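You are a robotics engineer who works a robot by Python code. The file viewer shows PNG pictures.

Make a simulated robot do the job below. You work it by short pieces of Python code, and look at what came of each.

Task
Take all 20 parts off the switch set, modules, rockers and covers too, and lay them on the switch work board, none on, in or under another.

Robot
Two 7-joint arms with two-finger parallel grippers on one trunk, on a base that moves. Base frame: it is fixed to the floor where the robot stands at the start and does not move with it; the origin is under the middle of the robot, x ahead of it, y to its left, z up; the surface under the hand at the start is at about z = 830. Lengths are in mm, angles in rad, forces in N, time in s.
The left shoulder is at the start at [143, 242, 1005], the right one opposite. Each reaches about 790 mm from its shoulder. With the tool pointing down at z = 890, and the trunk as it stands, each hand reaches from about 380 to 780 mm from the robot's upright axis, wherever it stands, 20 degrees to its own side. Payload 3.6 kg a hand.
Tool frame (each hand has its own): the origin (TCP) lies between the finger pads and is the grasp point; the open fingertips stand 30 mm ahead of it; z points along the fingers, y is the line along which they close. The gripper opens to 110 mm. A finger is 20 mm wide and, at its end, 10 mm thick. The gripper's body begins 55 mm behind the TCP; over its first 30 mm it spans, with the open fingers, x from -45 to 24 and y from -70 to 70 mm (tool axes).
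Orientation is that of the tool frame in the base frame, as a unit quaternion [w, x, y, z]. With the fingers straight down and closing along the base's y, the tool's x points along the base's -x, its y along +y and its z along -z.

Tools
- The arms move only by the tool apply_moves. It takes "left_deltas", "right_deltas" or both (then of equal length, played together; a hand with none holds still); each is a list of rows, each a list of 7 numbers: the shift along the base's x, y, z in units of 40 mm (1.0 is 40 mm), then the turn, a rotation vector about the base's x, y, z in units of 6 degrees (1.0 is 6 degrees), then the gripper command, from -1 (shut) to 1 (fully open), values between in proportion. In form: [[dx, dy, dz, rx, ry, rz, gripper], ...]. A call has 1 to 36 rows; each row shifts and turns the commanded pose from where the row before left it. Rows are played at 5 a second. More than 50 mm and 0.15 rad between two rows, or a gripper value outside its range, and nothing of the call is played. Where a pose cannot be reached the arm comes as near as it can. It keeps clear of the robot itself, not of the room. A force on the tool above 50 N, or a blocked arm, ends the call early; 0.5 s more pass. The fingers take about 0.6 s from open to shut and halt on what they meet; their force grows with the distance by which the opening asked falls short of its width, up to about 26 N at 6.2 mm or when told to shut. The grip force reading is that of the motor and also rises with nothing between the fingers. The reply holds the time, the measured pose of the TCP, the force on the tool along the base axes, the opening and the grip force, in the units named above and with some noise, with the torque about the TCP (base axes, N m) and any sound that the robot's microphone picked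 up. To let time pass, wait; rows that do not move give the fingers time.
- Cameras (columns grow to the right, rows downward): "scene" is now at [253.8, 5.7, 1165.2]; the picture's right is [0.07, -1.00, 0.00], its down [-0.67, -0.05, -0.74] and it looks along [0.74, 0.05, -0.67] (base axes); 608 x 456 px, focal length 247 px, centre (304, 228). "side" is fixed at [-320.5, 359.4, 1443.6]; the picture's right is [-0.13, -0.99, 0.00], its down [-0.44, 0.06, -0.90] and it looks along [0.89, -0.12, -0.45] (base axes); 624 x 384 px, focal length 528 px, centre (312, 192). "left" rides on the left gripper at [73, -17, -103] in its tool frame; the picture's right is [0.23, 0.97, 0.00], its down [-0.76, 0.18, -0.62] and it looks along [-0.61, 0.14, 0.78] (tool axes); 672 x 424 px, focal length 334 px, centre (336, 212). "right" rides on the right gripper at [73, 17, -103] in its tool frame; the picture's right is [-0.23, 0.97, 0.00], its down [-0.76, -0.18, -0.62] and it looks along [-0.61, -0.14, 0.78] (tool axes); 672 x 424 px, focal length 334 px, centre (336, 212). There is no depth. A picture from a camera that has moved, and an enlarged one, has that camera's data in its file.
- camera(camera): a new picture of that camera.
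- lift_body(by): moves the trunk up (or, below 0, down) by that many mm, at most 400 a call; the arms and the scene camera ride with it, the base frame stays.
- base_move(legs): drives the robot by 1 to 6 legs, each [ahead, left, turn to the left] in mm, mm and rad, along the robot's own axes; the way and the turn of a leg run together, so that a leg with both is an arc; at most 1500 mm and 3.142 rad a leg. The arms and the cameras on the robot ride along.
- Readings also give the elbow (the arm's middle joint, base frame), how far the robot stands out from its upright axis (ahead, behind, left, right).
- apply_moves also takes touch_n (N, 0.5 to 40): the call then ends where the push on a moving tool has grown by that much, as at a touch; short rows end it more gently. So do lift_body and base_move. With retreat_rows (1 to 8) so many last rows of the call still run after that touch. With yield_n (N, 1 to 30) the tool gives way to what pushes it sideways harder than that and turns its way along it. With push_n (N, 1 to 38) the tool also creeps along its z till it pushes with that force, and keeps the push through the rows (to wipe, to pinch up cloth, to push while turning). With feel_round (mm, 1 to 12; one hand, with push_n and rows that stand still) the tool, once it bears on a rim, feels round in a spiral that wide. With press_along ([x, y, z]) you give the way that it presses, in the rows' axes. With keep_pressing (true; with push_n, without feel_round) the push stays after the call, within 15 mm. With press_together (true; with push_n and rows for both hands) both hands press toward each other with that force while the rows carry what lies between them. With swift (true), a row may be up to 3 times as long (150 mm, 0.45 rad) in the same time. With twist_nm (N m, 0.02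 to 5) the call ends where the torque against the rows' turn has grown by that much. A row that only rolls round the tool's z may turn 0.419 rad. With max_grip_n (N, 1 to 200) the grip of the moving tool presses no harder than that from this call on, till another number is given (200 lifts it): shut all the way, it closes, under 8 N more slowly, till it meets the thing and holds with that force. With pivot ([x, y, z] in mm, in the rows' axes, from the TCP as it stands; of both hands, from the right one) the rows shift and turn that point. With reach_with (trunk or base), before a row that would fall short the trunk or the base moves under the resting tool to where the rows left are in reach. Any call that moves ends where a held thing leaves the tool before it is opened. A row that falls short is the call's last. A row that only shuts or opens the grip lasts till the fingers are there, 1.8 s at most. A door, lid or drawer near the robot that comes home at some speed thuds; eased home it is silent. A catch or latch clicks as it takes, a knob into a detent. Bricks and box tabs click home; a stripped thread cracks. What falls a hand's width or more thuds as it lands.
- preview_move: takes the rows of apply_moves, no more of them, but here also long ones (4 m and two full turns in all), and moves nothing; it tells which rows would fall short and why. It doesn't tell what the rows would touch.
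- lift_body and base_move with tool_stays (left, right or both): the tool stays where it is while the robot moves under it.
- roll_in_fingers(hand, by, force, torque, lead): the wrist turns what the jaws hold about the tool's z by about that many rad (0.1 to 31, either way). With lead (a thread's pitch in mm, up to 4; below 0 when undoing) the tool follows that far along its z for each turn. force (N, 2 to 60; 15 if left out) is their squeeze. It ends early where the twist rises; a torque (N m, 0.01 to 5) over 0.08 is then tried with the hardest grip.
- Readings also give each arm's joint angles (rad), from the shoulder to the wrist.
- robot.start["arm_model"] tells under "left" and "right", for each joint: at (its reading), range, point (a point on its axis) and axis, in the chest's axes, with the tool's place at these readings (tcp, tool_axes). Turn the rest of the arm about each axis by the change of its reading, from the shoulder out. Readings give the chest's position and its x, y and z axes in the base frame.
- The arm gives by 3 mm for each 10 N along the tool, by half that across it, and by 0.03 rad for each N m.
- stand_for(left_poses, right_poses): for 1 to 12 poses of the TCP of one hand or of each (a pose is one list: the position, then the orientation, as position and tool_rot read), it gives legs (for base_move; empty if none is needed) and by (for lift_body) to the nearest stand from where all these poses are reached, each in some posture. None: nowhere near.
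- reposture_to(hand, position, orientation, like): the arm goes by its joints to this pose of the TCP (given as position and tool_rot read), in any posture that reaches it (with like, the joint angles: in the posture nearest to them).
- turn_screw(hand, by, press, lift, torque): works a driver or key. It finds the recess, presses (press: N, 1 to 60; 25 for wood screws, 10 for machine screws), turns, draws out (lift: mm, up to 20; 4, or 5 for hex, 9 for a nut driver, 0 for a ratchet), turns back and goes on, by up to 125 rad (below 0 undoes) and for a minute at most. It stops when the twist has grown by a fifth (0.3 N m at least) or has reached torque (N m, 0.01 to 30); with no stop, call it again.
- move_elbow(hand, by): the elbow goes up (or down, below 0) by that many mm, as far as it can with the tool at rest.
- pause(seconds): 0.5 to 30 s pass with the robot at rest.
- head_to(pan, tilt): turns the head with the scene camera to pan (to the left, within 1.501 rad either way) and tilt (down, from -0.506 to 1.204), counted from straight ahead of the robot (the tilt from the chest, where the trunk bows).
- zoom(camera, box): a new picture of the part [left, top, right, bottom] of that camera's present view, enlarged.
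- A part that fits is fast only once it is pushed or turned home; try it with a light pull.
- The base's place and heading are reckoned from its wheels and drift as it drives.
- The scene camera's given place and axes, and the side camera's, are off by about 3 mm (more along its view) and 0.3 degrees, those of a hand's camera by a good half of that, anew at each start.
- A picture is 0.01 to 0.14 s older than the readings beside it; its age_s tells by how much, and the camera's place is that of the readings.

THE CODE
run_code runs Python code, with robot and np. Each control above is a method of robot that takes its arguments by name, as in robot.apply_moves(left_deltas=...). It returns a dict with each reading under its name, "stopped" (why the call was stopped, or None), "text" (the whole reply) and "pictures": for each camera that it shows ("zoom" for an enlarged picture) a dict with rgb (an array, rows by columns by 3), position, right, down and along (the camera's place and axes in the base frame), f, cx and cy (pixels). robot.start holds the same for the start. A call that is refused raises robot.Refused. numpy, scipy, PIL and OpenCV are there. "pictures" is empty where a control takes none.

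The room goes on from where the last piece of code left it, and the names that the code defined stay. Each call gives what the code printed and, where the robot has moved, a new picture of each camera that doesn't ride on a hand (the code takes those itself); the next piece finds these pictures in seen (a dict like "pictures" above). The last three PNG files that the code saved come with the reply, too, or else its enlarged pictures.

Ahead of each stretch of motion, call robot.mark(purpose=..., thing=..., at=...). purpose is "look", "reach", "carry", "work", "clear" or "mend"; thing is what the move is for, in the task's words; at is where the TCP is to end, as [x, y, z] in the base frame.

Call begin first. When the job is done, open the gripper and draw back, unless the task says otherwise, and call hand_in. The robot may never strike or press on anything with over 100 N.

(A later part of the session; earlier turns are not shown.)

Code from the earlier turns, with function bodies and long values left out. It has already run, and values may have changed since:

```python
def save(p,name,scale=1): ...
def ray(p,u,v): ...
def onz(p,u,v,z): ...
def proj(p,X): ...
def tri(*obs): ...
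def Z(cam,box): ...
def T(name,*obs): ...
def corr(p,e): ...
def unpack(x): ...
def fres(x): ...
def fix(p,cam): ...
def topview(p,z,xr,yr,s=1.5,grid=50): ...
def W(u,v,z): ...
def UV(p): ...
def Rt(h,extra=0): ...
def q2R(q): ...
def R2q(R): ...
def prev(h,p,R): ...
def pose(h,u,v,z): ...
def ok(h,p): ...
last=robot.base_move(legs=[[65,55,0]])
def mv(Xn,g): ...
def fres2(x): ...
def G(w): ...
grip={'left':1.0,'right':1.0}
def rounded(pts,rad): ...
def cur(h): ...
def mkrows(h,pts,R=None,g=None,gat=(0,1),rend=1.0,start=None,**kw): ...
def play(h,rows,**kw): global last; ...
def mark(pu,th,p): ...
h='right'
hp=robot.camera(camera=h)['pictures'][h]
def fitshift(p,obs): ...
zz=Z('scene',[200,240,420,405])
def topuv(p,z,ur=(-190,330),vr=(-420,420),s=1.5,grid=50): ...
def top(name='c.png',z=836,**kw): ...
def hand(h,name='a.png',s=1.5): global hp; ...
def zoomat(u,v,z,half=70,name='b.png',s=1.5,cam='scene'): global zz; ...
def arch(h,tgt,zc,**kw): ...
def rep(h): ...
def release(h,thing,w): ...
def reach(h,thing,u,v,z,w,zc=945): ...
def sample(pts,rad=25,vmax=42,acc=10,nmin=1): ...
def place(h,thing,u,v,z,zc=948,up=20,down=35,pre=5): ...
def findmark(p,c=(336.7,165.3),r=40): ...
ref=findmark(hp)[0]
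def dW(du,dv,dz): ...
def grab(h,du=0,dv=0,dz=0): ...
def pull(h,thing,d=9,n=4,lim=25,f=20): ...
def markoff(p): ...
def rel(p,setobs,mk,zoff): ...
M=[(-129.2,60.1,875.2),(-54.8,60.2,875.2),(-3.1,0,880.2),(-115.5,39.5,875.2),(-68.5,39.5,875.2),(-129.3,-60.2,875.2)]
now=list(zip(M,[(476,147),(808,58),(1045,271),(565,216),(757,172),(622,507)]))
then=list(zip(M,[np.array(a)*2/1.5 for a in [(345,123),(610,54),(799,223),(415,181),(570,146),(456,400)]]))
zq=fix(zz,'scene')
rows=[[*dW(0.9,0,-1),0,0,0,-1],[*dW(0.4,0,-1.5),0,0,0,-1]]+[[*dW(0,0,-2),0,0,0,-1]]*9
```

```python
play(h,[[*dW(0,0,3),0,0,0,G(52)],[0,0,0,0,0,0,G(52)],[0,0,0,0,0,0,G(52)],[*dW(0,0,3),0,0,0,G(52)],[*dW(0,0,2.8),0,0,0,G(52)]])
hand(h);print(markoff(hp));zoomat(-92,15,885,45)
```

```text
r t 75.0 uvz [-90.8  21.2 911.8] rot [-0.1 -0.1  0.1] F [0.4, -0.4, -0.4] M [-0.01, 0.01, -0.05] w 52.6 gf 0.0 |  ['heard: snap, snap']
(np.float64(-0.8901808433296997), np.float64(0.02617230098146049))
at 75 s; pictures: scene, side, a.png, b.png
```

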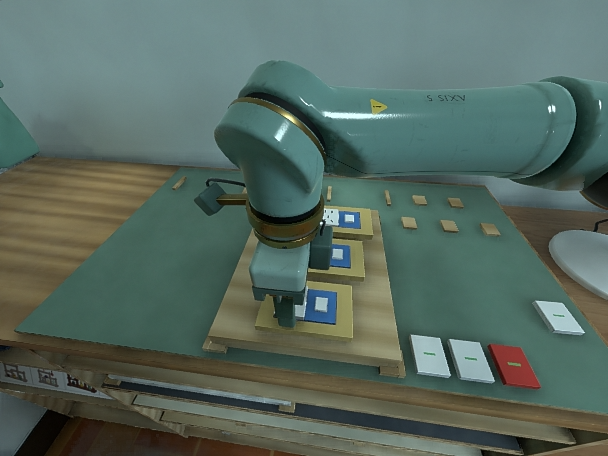

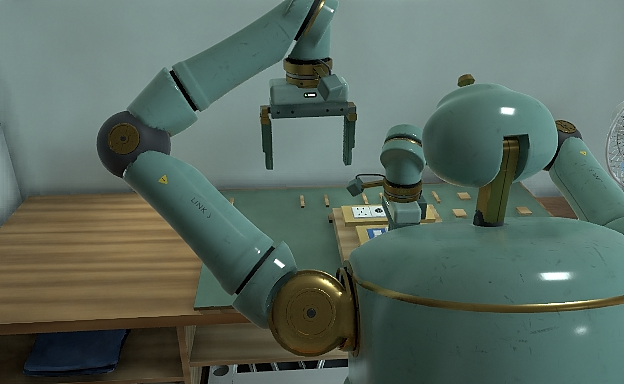

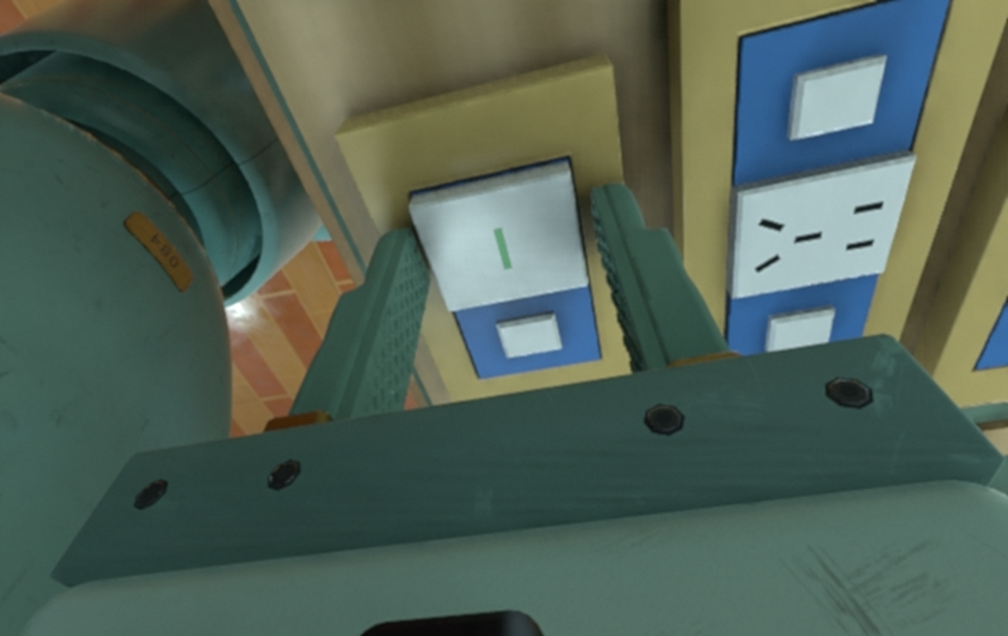

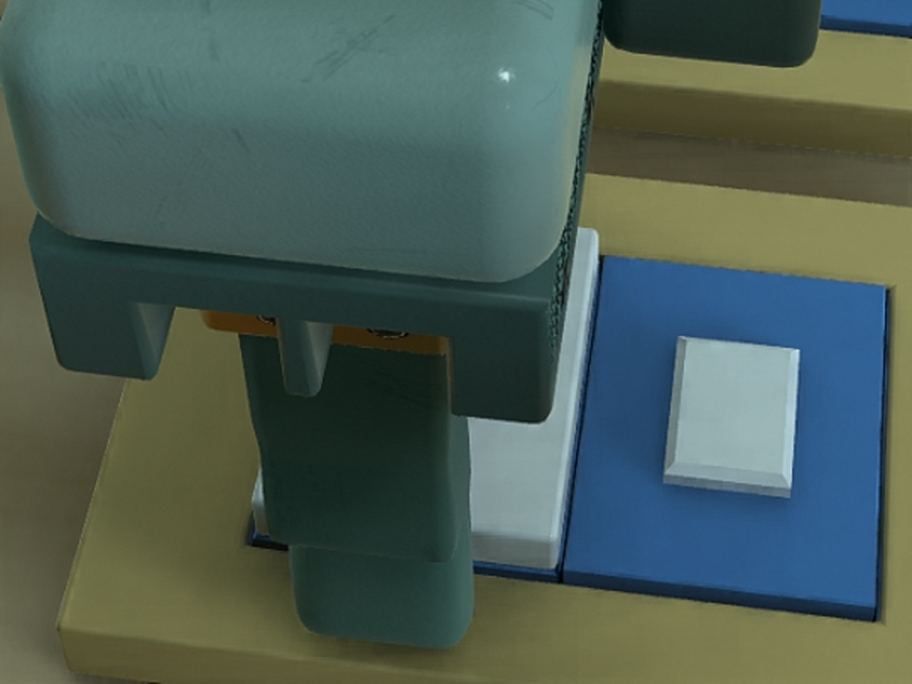

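```python
grab(h,du=-0.9,dz=1.2)
if last[h+'_grip_width']<46.5:
    pull(h,'rocker')
hand(h);zoomat(-92,15,885,45)
```

```text
r t 75.8 uvz [-93.1  19.5 912.3] rot [-0.  -0.2  0.1] F [2.6, -0.8, 0.7] M [0.02, -0.07, 0.01] w 45.7 gf 5.3 |  []
r t 77.2 uvz [-93.2  19.7 921.8] rot [-0.1 -0.1  0.1] F [0.0, 0.1, -0.2] M [0.01, -0.03, -0.03] w 45.4 gf 17.6 |  ['heard: pop']
at 77 s; pictures: scene, side, a.png, b.png
```

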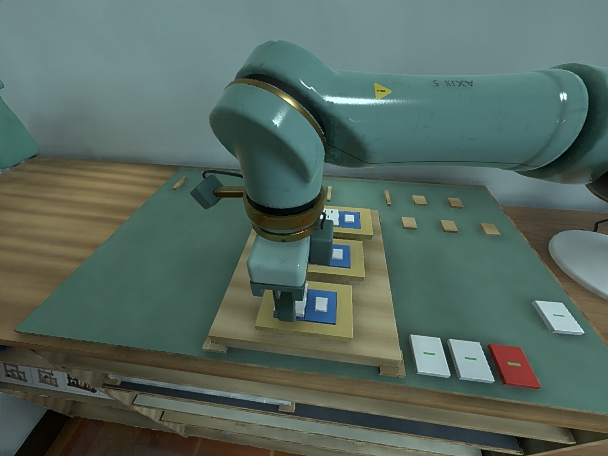

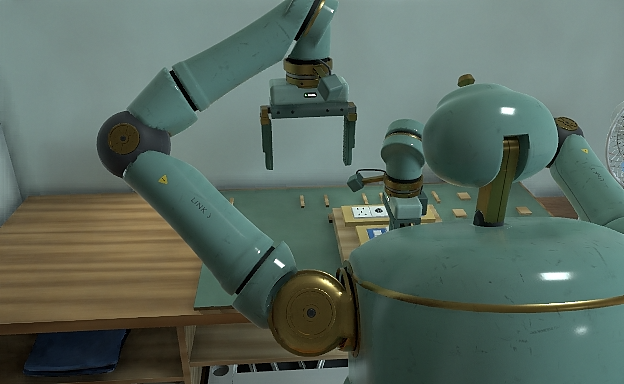

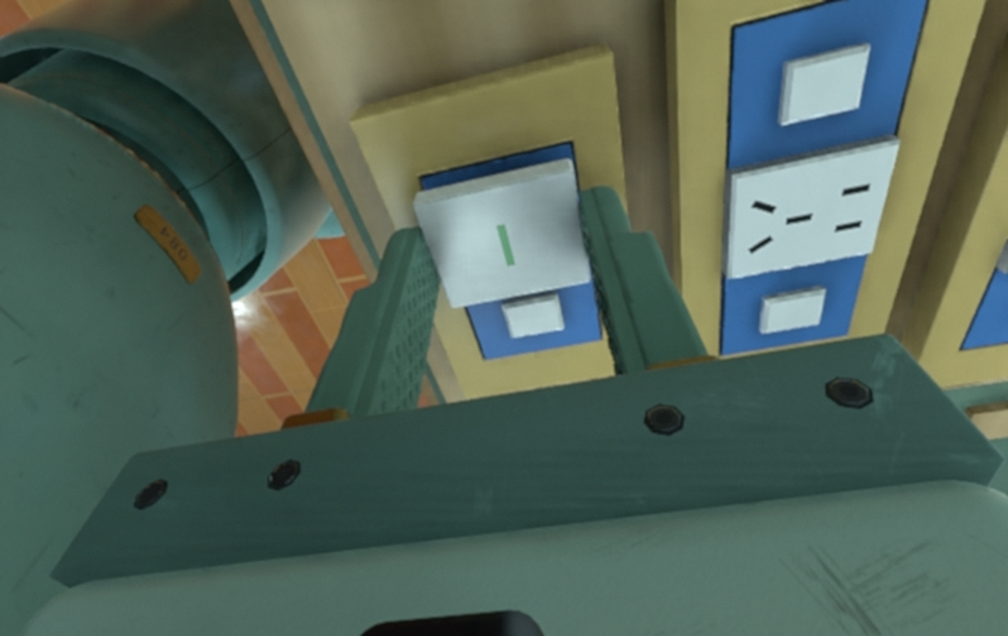

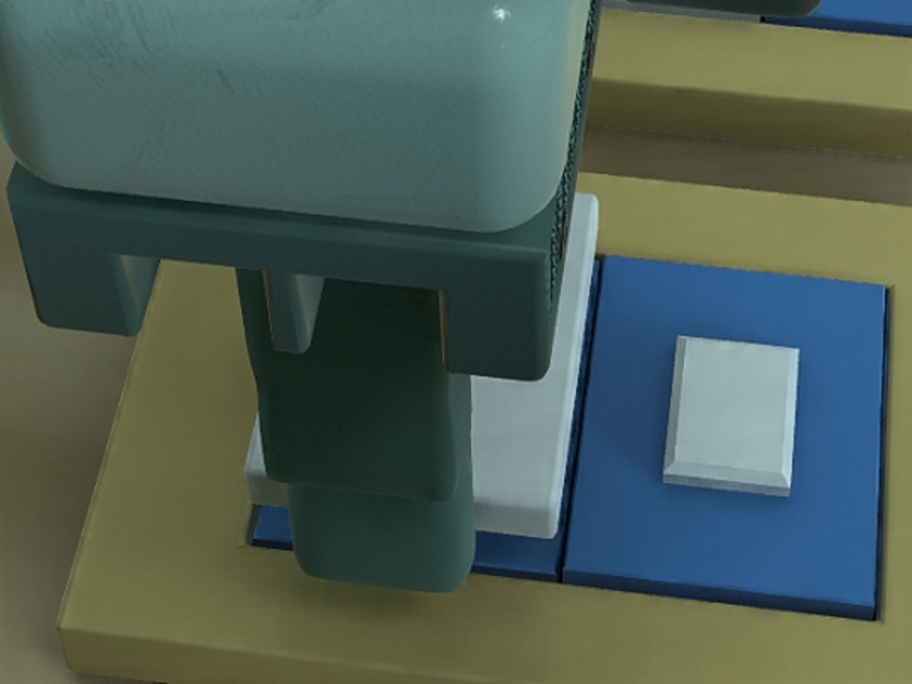

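```python
def lower(h,u,v,z,tn=5):
    p0=cur(h)[0];t=W(u,v,z);d=t-p0;n=max(2,int(np.ceil(abs(d[2])/4.5)))
    wz=np.r_[np.ones(n-1),.7,.3];wz/=wz.sum();wx=np.r_[.6,.4,np.zeros(n-1)]*0.6
    play(h,[[float(d[0]*a/40),float(d[1]*a/40),float(d[2]*b/40),0,0,0,grip[h]] for a,b in zip(wx,wz)],touch_n=tn)
def hover(h,thing,u,v,z,zh,w,zc=945):
    t=W(u,v,zh);mark('reach',thing,W(u,v,z));p0=cur(h)[0]
    play(h,arch(h,t,zc,g=G(w),gat=(0.2,0.6),rad=[(max(zc-p0[2]-32,10),35),(45,max(zc-zh-8,10))],acc=9))
    assert last['stopped'] is None
place(h,'rocker',-122,-310.5,871.5)
assert UV(cur(h)[0])[2]<876
release(h,'rocker',55)
hover(h,'cover',-92.2,0,901,916,81.5)
hand(h,s=2);zoomat(-92,0,885,70)
```

```text
r t 80.4 uvz [-120.9 -311.1  876.4] rot [-0.1 -0.1  0.1] F [0.6, -0.1, -0.3] M [-0.02, 0.01, 0.01] w 45.4 gf 17.6 |  []
r t 81.7 uvz [-120.8 -310.   872.6] rot [-0.  -0.2  0.1] F [0.2, 0.6, 2.5] M [0.01, 0.06, 0.02] w 45.4 gf 17.8 | stopped in row 4 (right hand): the force on the tool changed by as much as was asked; the commanded pose now l []
r t 82.4 uvz [-120.9 -310.2  872.6] rot [-0.1  0.1 -0.3] F [0.6, -0.4, 0.5] M [0.0, -0.02, 0.03] w 55.6 gf 0.1 |  []
r t 85.6 uvz [-93.6   0.5 915.2] rot [ 0.2 -0.3 -0. ] F [-1.0, 0.5, 0.3] M [-0.02, 0.01, 0.03] w 81.5 gf 0.1 |  []
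at 86 s; pictures: scene, side, a.png, b.png
```

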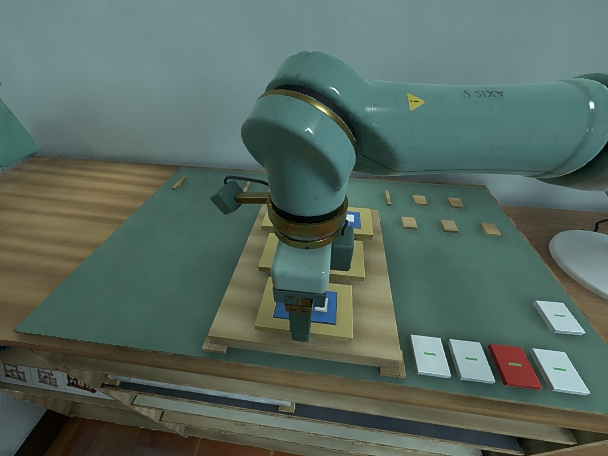

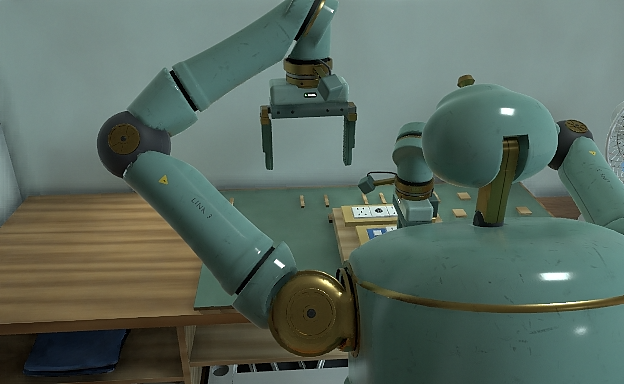

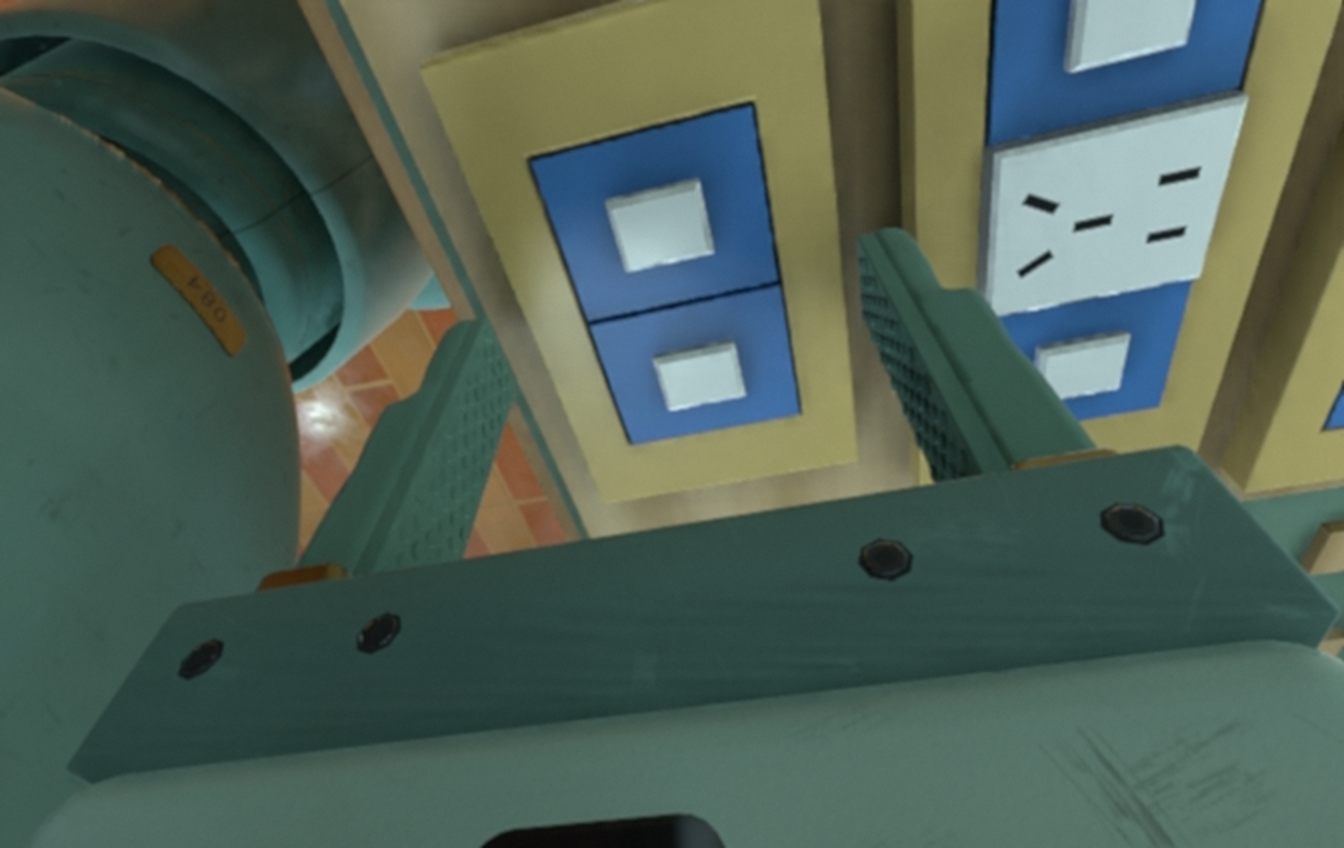

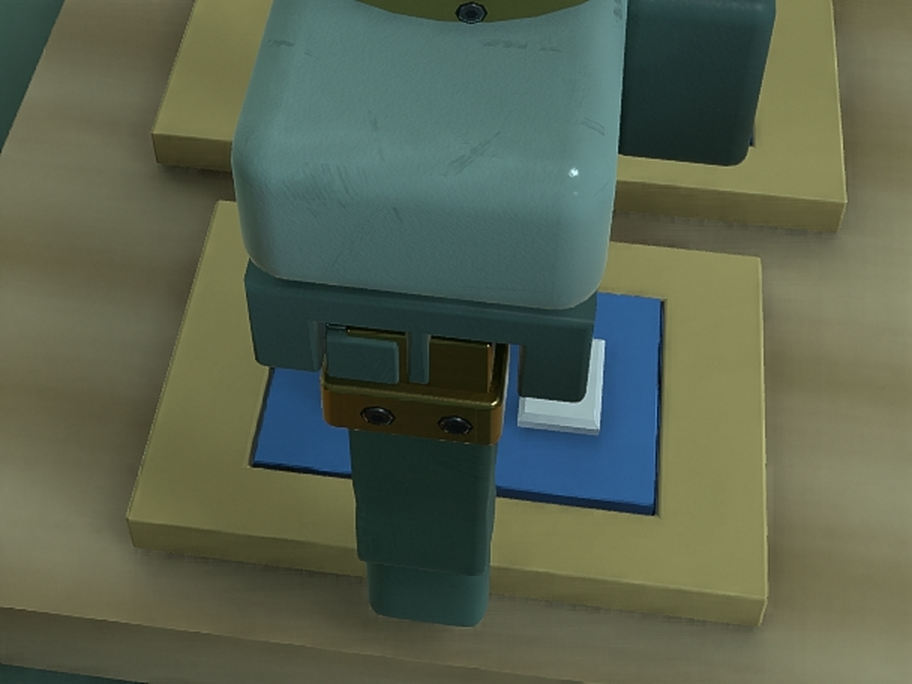

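```python
def toolcam(h):
    s=1 if h=='right' else -1
    al=np.array([-.606,-.141*s,.783]);al/=np.linalg.norm(al);ri=np.array([-.227*s,.974,0]);ri-=al*(ri@al);ri/=np.linalg.norm(ri)
    return dict(position=np.array([73,17.*s,-103]),along=al,right=ri,down=np.cross(al,ri),f=334.4,cx=336,cy=212)
def tp(h,u,v,zt,s=2): return onz(toolcam(h),u/s,v/s,zt)
y0={'right':tp('right',*ref,23.5,s=1)[1]};print(tp('right',*ref,23.5,s=1))
zt=915.5-879.5
c=[tp(h,*uv,zt) for uv in [(528,157),(754,100),(802,414),(630,446),(605,502),(858,460)]];print(np.array(c))
du=np.mean([a[1] for a in c])-y0[h];print('du',du)
def lower(h,du,dv,z,tn=5):
    p0=cur(h)[0];d=np.array(dW(du,dv,z-p0[2]));n=max(2,int(np.ceil(abs(d[2]*40)/4.5)))
    wz=np.r_[np.ones(n-1),.7,.3];wz/=wz.sum();wx=np.r_[.7,.3,np.zeros(n-1)]
    play(h,[[float(d[0]*a),float(d[1]*a),float(d[2]*b),0,0,0,grip[h]] for a,b in zip(wx,wz)],touch_n=tn)
assert abs(du)<2.5
lower(h,du,0,901.5)
assert last['stopped'] is None
grab(h);pull(h,'cover',d=10)
hand(h);zoomat(-92,0,885,100)
```

```text
[-0.1   0.65 23.5 ]
[[ 38.94 -20.7   36.  ]
 [ 39.11  25.27  36.  ]
 [-39.06  25.95  36.  ]
 [-39.44 -20.92  36.  ]
 [-58.52 -33.73  36.  ]
 [-58.71  39.32  36.  ]]
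du 1.8843335870449422
r t 86.9 uvz [-90.3  -1.2 902.9] rot [ 0.2 -0.2 -0. ] F [-0.3, 0.3, 0.4] M [0.01, 0.01, -0.01] w 81.5 gf 0.0 |  []
r t 87.9 uvz [-92.1   0.2 901.8] rot [ 0.2 -0.   0.1] F [-3.4, 0.3, 0.7] M [0.02, 0.01, -0.03] w 75.0 gf 5.4 |  []
r t 89.4 uvz [-92.   -0.3 911.8] rot [ 0.2 -0.   0.1] F [0.7, 0.2, -0.5] M [-0.01, 0.0, 0.02] w 74.7 gf 17.4 |  ['heard: pop']
at 89 s; pictures: scene, side, a.png, b.png
```

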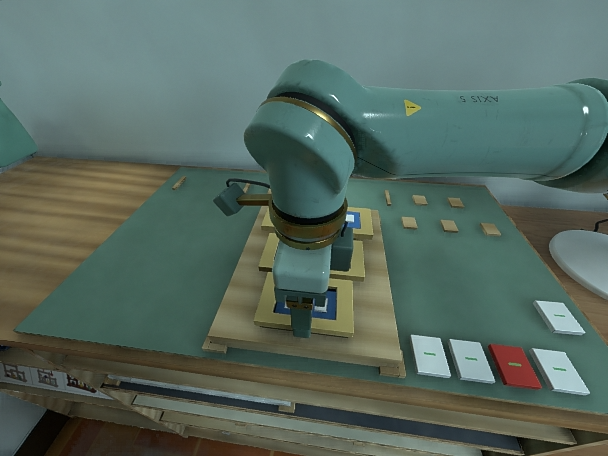

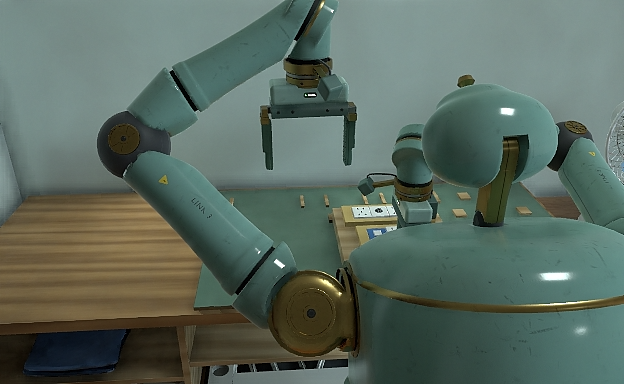

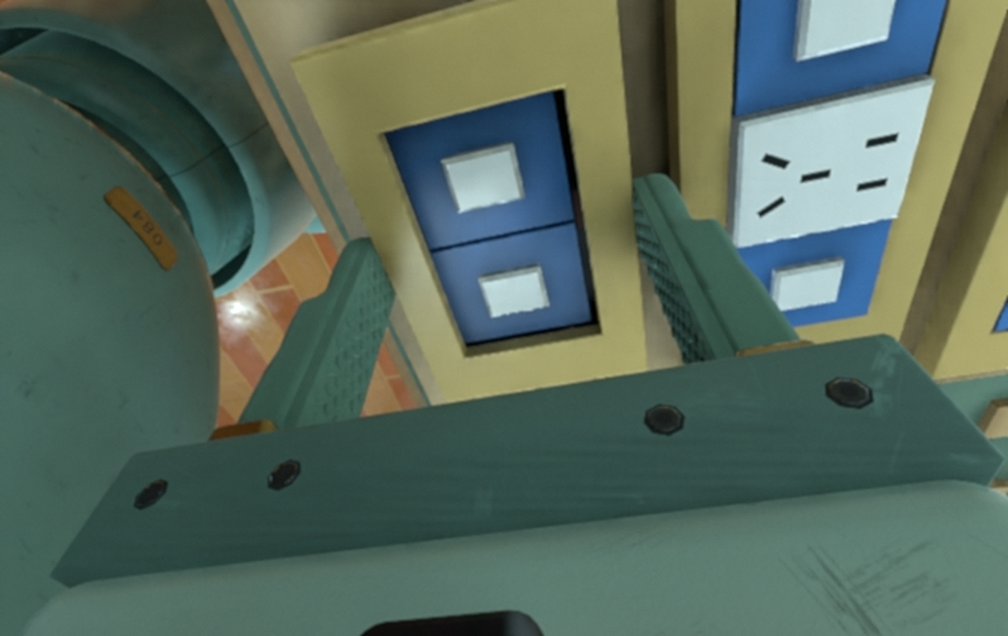

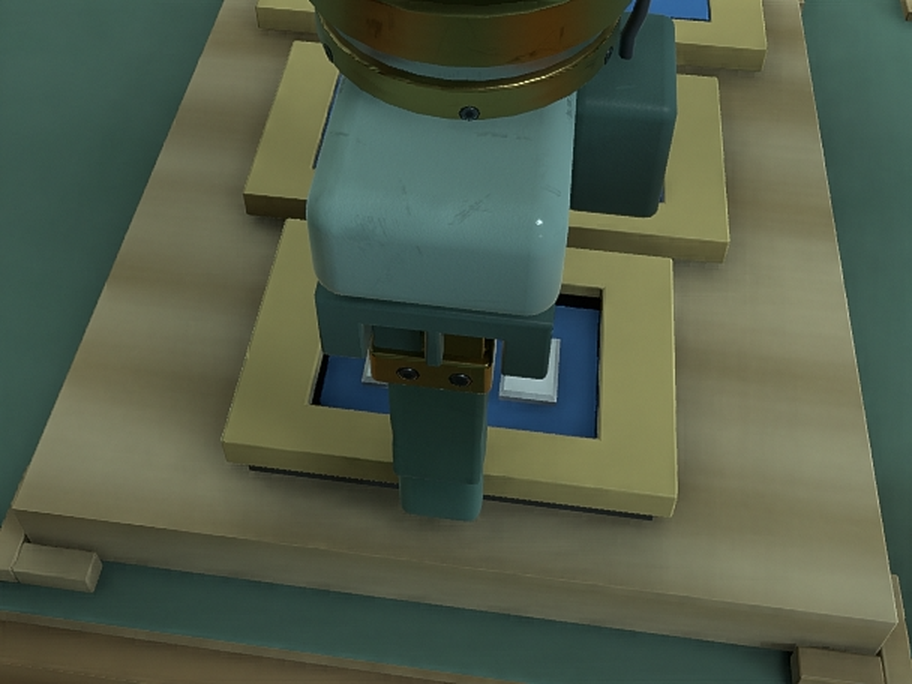

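```python
place(h,'cover',76,-316,872.6,zc=952,up=22)
hand(h);zoomat(-92,0,875,62);top()
```

```text
r t 92.9 uvz [  78.  -316.1  878.5] rot [ 0.2 -0.3  0.1] F [0.1, -0.6, -0.6] M [0.02, -0.01, 0.0] w 74.7 gf 17.1 |  []
r t 94.2 uvz [  77.9 -316.4  874.5] rot [ 0.2 -0.3  0.1] F [-0.6, 0.1, 0.3] M [0.02, 0.01, -0.02] w 74.7 gf 17.6 | stopped in row 4 (right hand): the force on the tool changed by as much as was asked; the commanded pose now l []
at 94 s; pictures: scene, side, a.png, b.png, c.png
```

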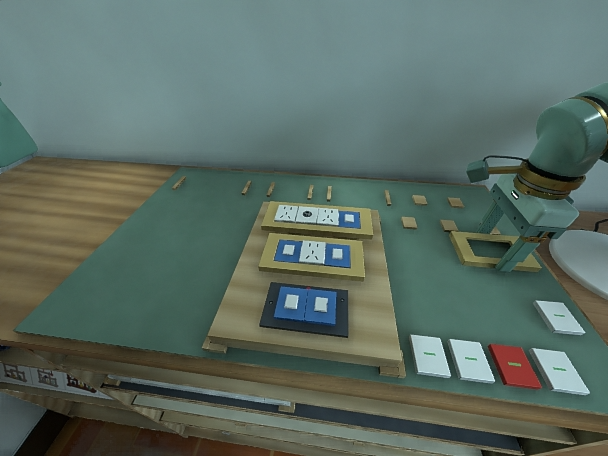

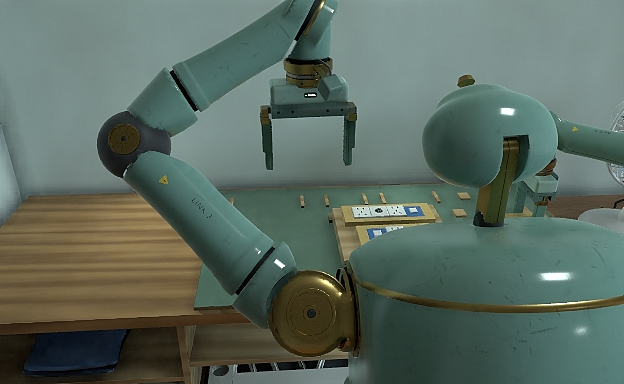

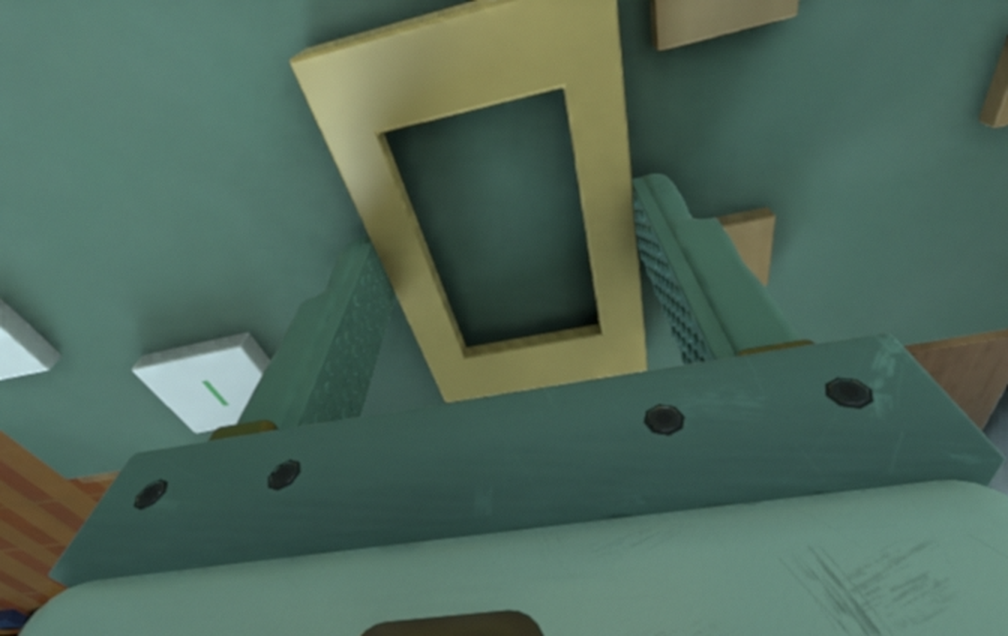

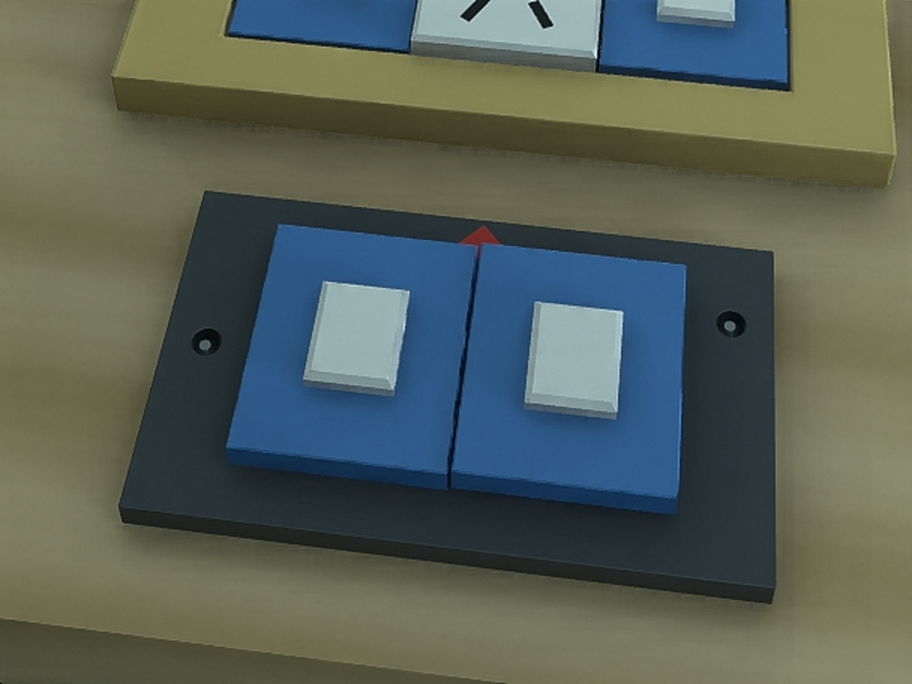

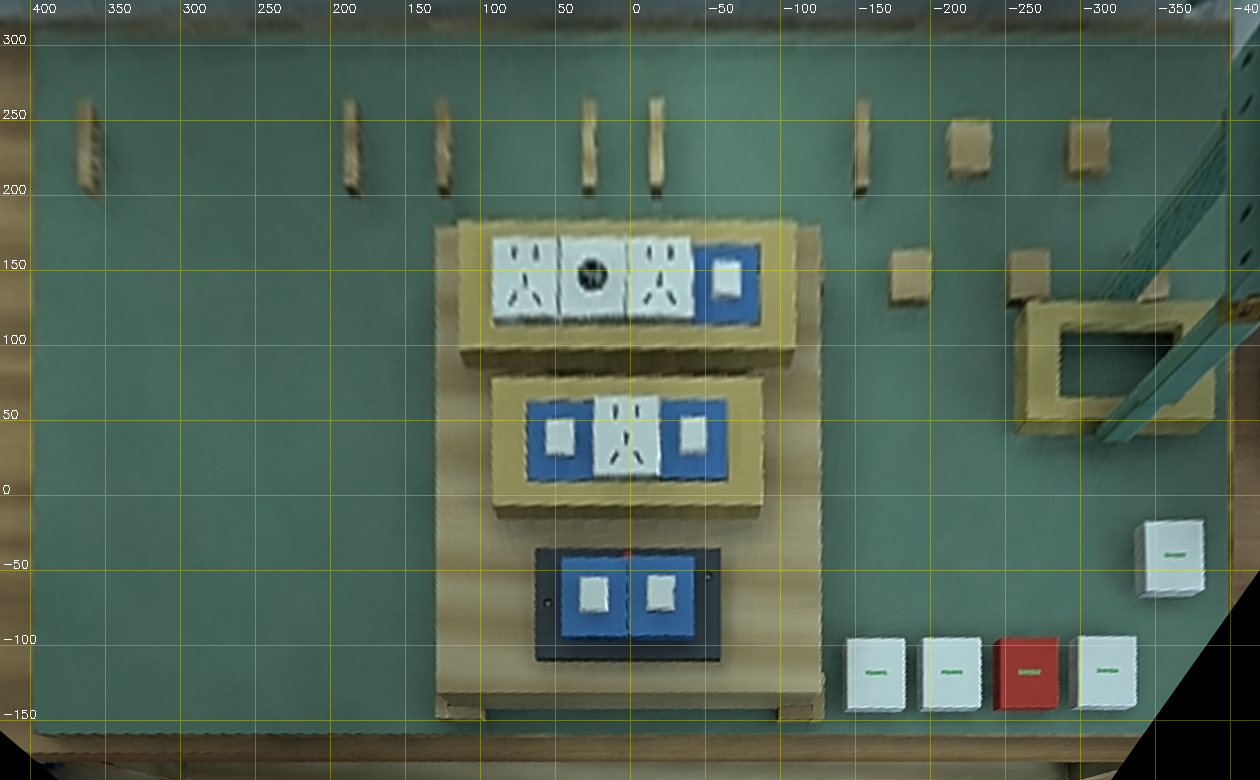

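```python
zq=fix(zz,'scene')
for nm,uv,z in [('fr fl',(205,191),871),('fr fr',(774,252),871),('fr nr',(776,587),871),('fr nl',(119,506),871),('fr nl bottom',(122,522),866.5),('mod nl',(226,447),876.4),('mod nl bottom',(229,463),871.5)]:
    print(nm,UV(onz(zq,uv[0]/1.5,uv[1]/1.5,z)))
def clear(h,thing,w,dz=55):
    p0=cur(h)[0];mark('clear',thing,p0+[0,0,dz]);play(h,[[0,0,0,0,0,0,G(w)]]);play(h,mkrows(h,[cur(h)[0]+[0,0,dz]]))
clear('right','cover',81)
h='left'
tgt=W(0,0,919)
rows=mkrows(h,[tgt+[0,0,60],tgt],R=Rt(h),g=G(81.5),gat=(0.1,0.8),rad=[(90,45)],vmax=30,acc=8,rend=0.93)
print(len(rows),np.abs(np.array(rows)).max(0),robot.preview_move(left_deltas=rows)['text'])
mark('reach','cover',W(0,0,901.5))
play(h,rows)
hand(h,s=2);zoomat(0,0,885,70)
```

```text
fr fl [-59.35  54.86 871.  ]
fr fr [-59.38 -56.31 871.  ]
fr nr [-124.42  -56.22  871.  ]
fr nl [-124.51   54.88  871.  ]
fr nl bottom [-125.11   54.75  866.5 ]
mod nl [-114.46   38.04  876.4 ]
mod nl bottom [-114.77   37.85  871.5 ]
r t 94.8 uvz [  78.  -314.6  874.7] rot [ 0.2 -0.3  0.1] F [-0.5, 0.5, -0.2] M [0.02, -0.02, -0.01] w 80.8 gf 0.0 |  []
r t 96.3 uvz [  77.6 -316.   929.3] rot [ 0.2 -0.3  0.1] F [-0.7, 0.0, 1.4] M [0.04, 0.03, -0.01] w 80.8 gf 0.1 |  []
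17 [0.4  0.48 0.56 0.   0.   1.27 1.  ] every row is in reach
l t 100.9 uvz [ -1.3   0.6 919.4] rot [ 0.1  0.1 -0. ] F [-0.2, -0.7, 0.7] M [-0.02, 0.0, 0.0] w 83.0 gf 0.1 |  []
at 101 s; pictures: scene, side, a.png, b.png
```

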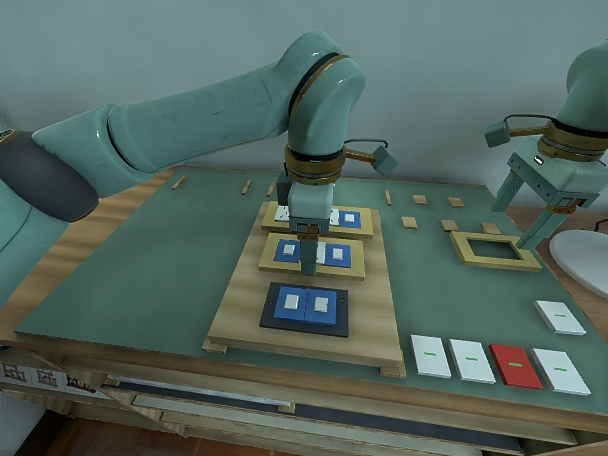

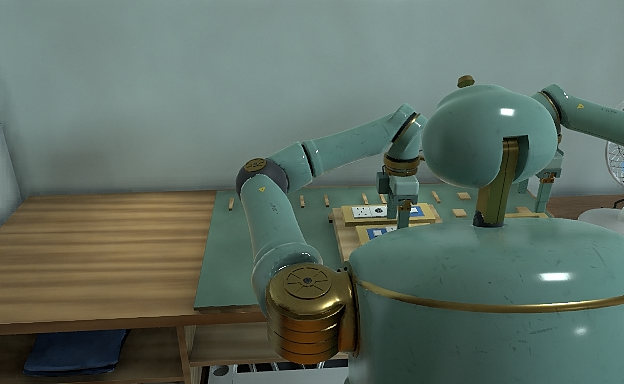

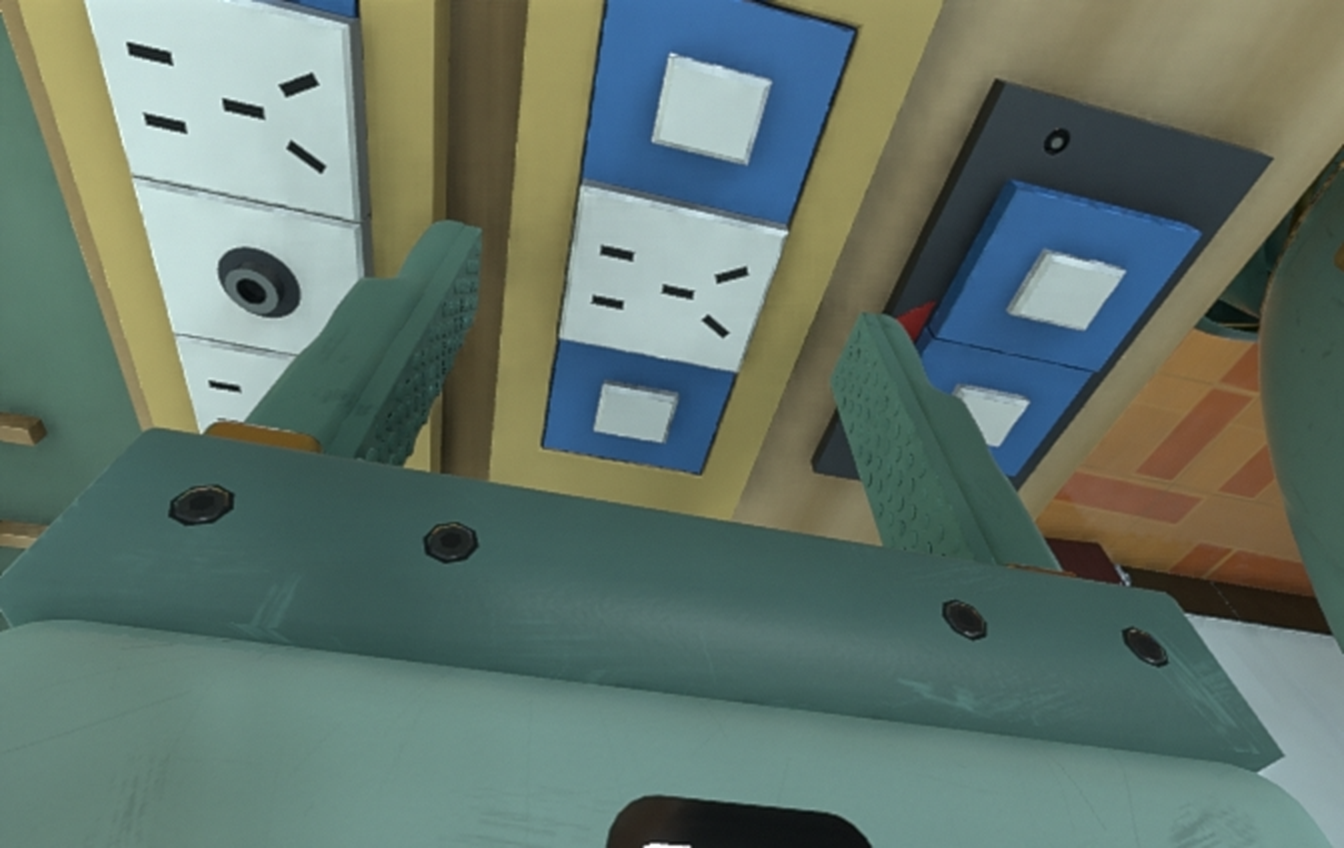

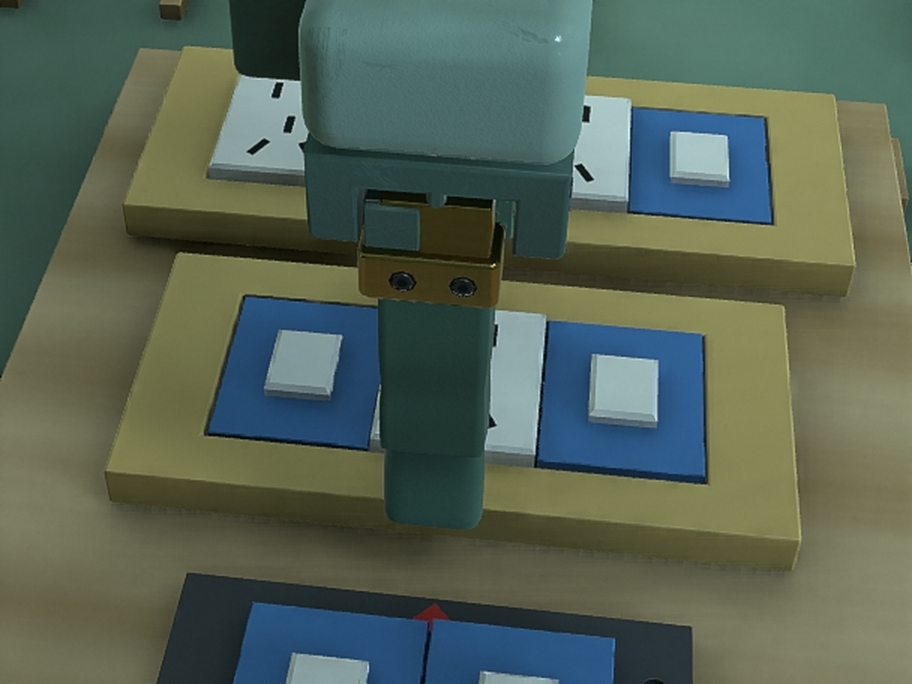

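```python
a,b=tp(h,482,230,30),tp(h,862,312,30);print(a,b);y0['left']=(a[1]+b[1])/2
zt=919.2-879.5
c=[tp(h,*uv,zt) for uv in [(541,449),(703,476),(489,480),(733,516),(528,10),(942,10)]];print(np.array(c))
du=-(np.mean([a[1] for a in c])-y0[h]);print('du',du, tp(h,678,292,zt-5))
assert abs(du)<2.5
lower(h,du*0.8,0,901.5)
assert last['stopped'] is None
grab(h);pull(h,'cover',d=10)
hand(h);zoomat(0,0,885,80)
```

```text
[ 10.98 -42.85  30.  ] [10.96 41.15 30.  ]
[[-54.53 -25.1   39.7 ]
 [-54.19  21.84  39.7 ]
 [-69.91 -38.6   39.7 ]
 [-68.22  35.03  39.7 ]
 [ 50.67 -38.83  39.7 ]
 [ 67.82  34.82  39.7 ]]
du 0.9598921225568955 [ 4.07  0.43 34.7 ]
l t 102.1 uvz [  0.    0.5 901.4] rot [ 0.1  0.1 -0. ] F [-0.5, -1.4, -0.6] M [-0.01, 0.02, -0.02] w 83.0 gf 0.0 |  []
l t 103.1 uvz [  0.3   0.2 901.4] rot [ 0.2  0.3 -0.1] F [-1.4, 0.9, 1.4] M [0.0, 0.03, -0.01] w 75.2 gf 7.4 |  []
l t 104.5 uvz [ -0.2   1.  912.3] rot [ 0.2  0.3 -0.1] F [-0.2, 0.7, -0.5] M [0.0, 0.02, 0.03] w 74.3 gf 17.8 |  ['heard: pop']
at 105 s; pictures: scene, side, a.png, b.png
```

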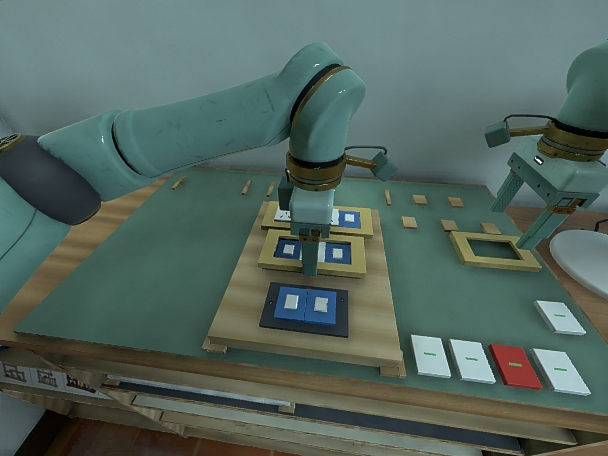

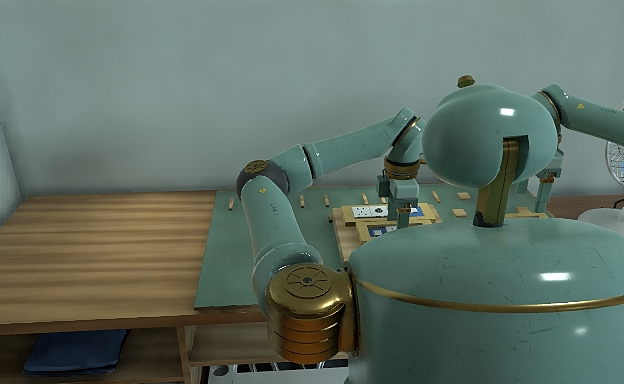

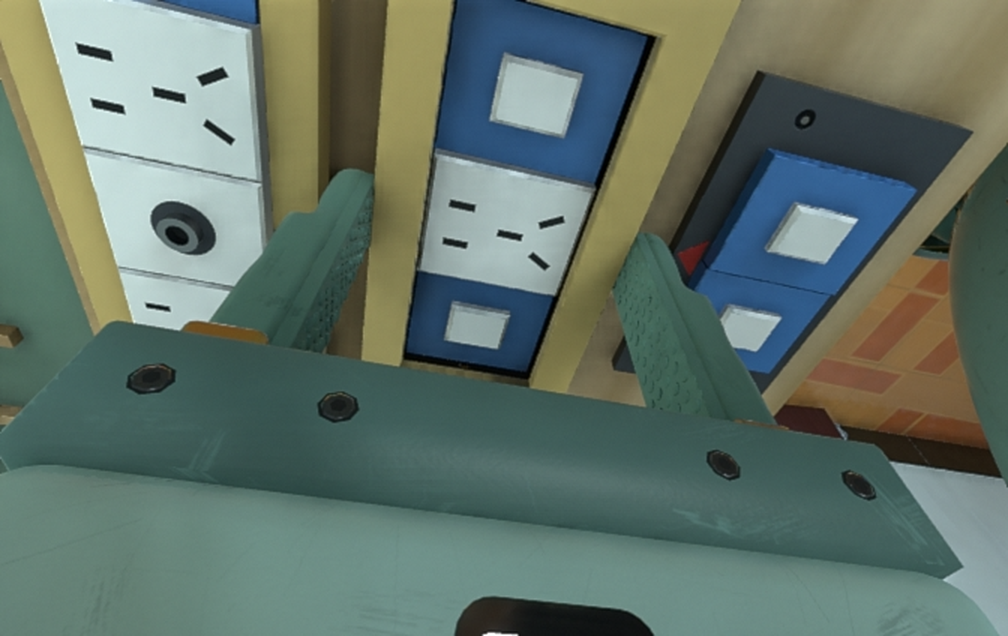

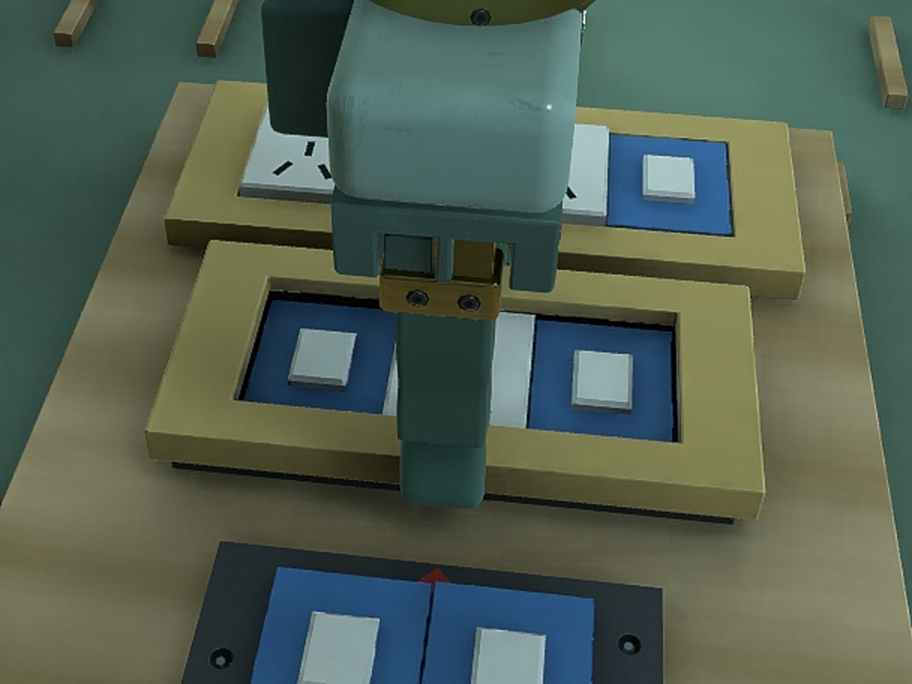

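```python
place(h,'cover',60,295,873.5,zc=952,up=22)
assert last['stopped'] and UV(cur(h)[0])[2]<877
release(h,'cover',81)
hover(h,'cover',92.2,0,901.5,917,81,zc=948)
hand(h,s=2);zoomat(50,0,885,80)
```

```text
l t 107.8 uvz [ 60.5 294.7 878.4] rot [-0.2 -0.2 -0.1] F [-0.4, 0.4, 0.2] M [0.0, 0.0, -0.03] w 74.3 gf 18.0 |  []
l t 109.0 uvz [ 60.3 294.2 874.9] rot [-0.2 -0.2 -0.1] F [0.2, 0.1, 0.3] M [0.06, 0.05, -0.02] w 74.3 gf 17.7 | stopped in row 4 (left hand): the force on the tool changed by as much as was asked; the commanded pose now li []
l t 109.7 uvz [ 59.7 294.2 875. ] rot [ 0.   0.  -0.1] F [0.1, 0.9, 0.4] M [0.01, 0.03, -0.02] w 80.8 gf 0.0 |  []
l t 113.1 uvz [ 91.9  -0.1 917. ] rot [ 0.   0.  -0.1] F [-0.6, -0.5, -0.4] M [-0.01, 0.03, 0.0] w 80.8 gf 0.0 |  []
at 113 s; pictures: scene, side, a.png, b.png
```

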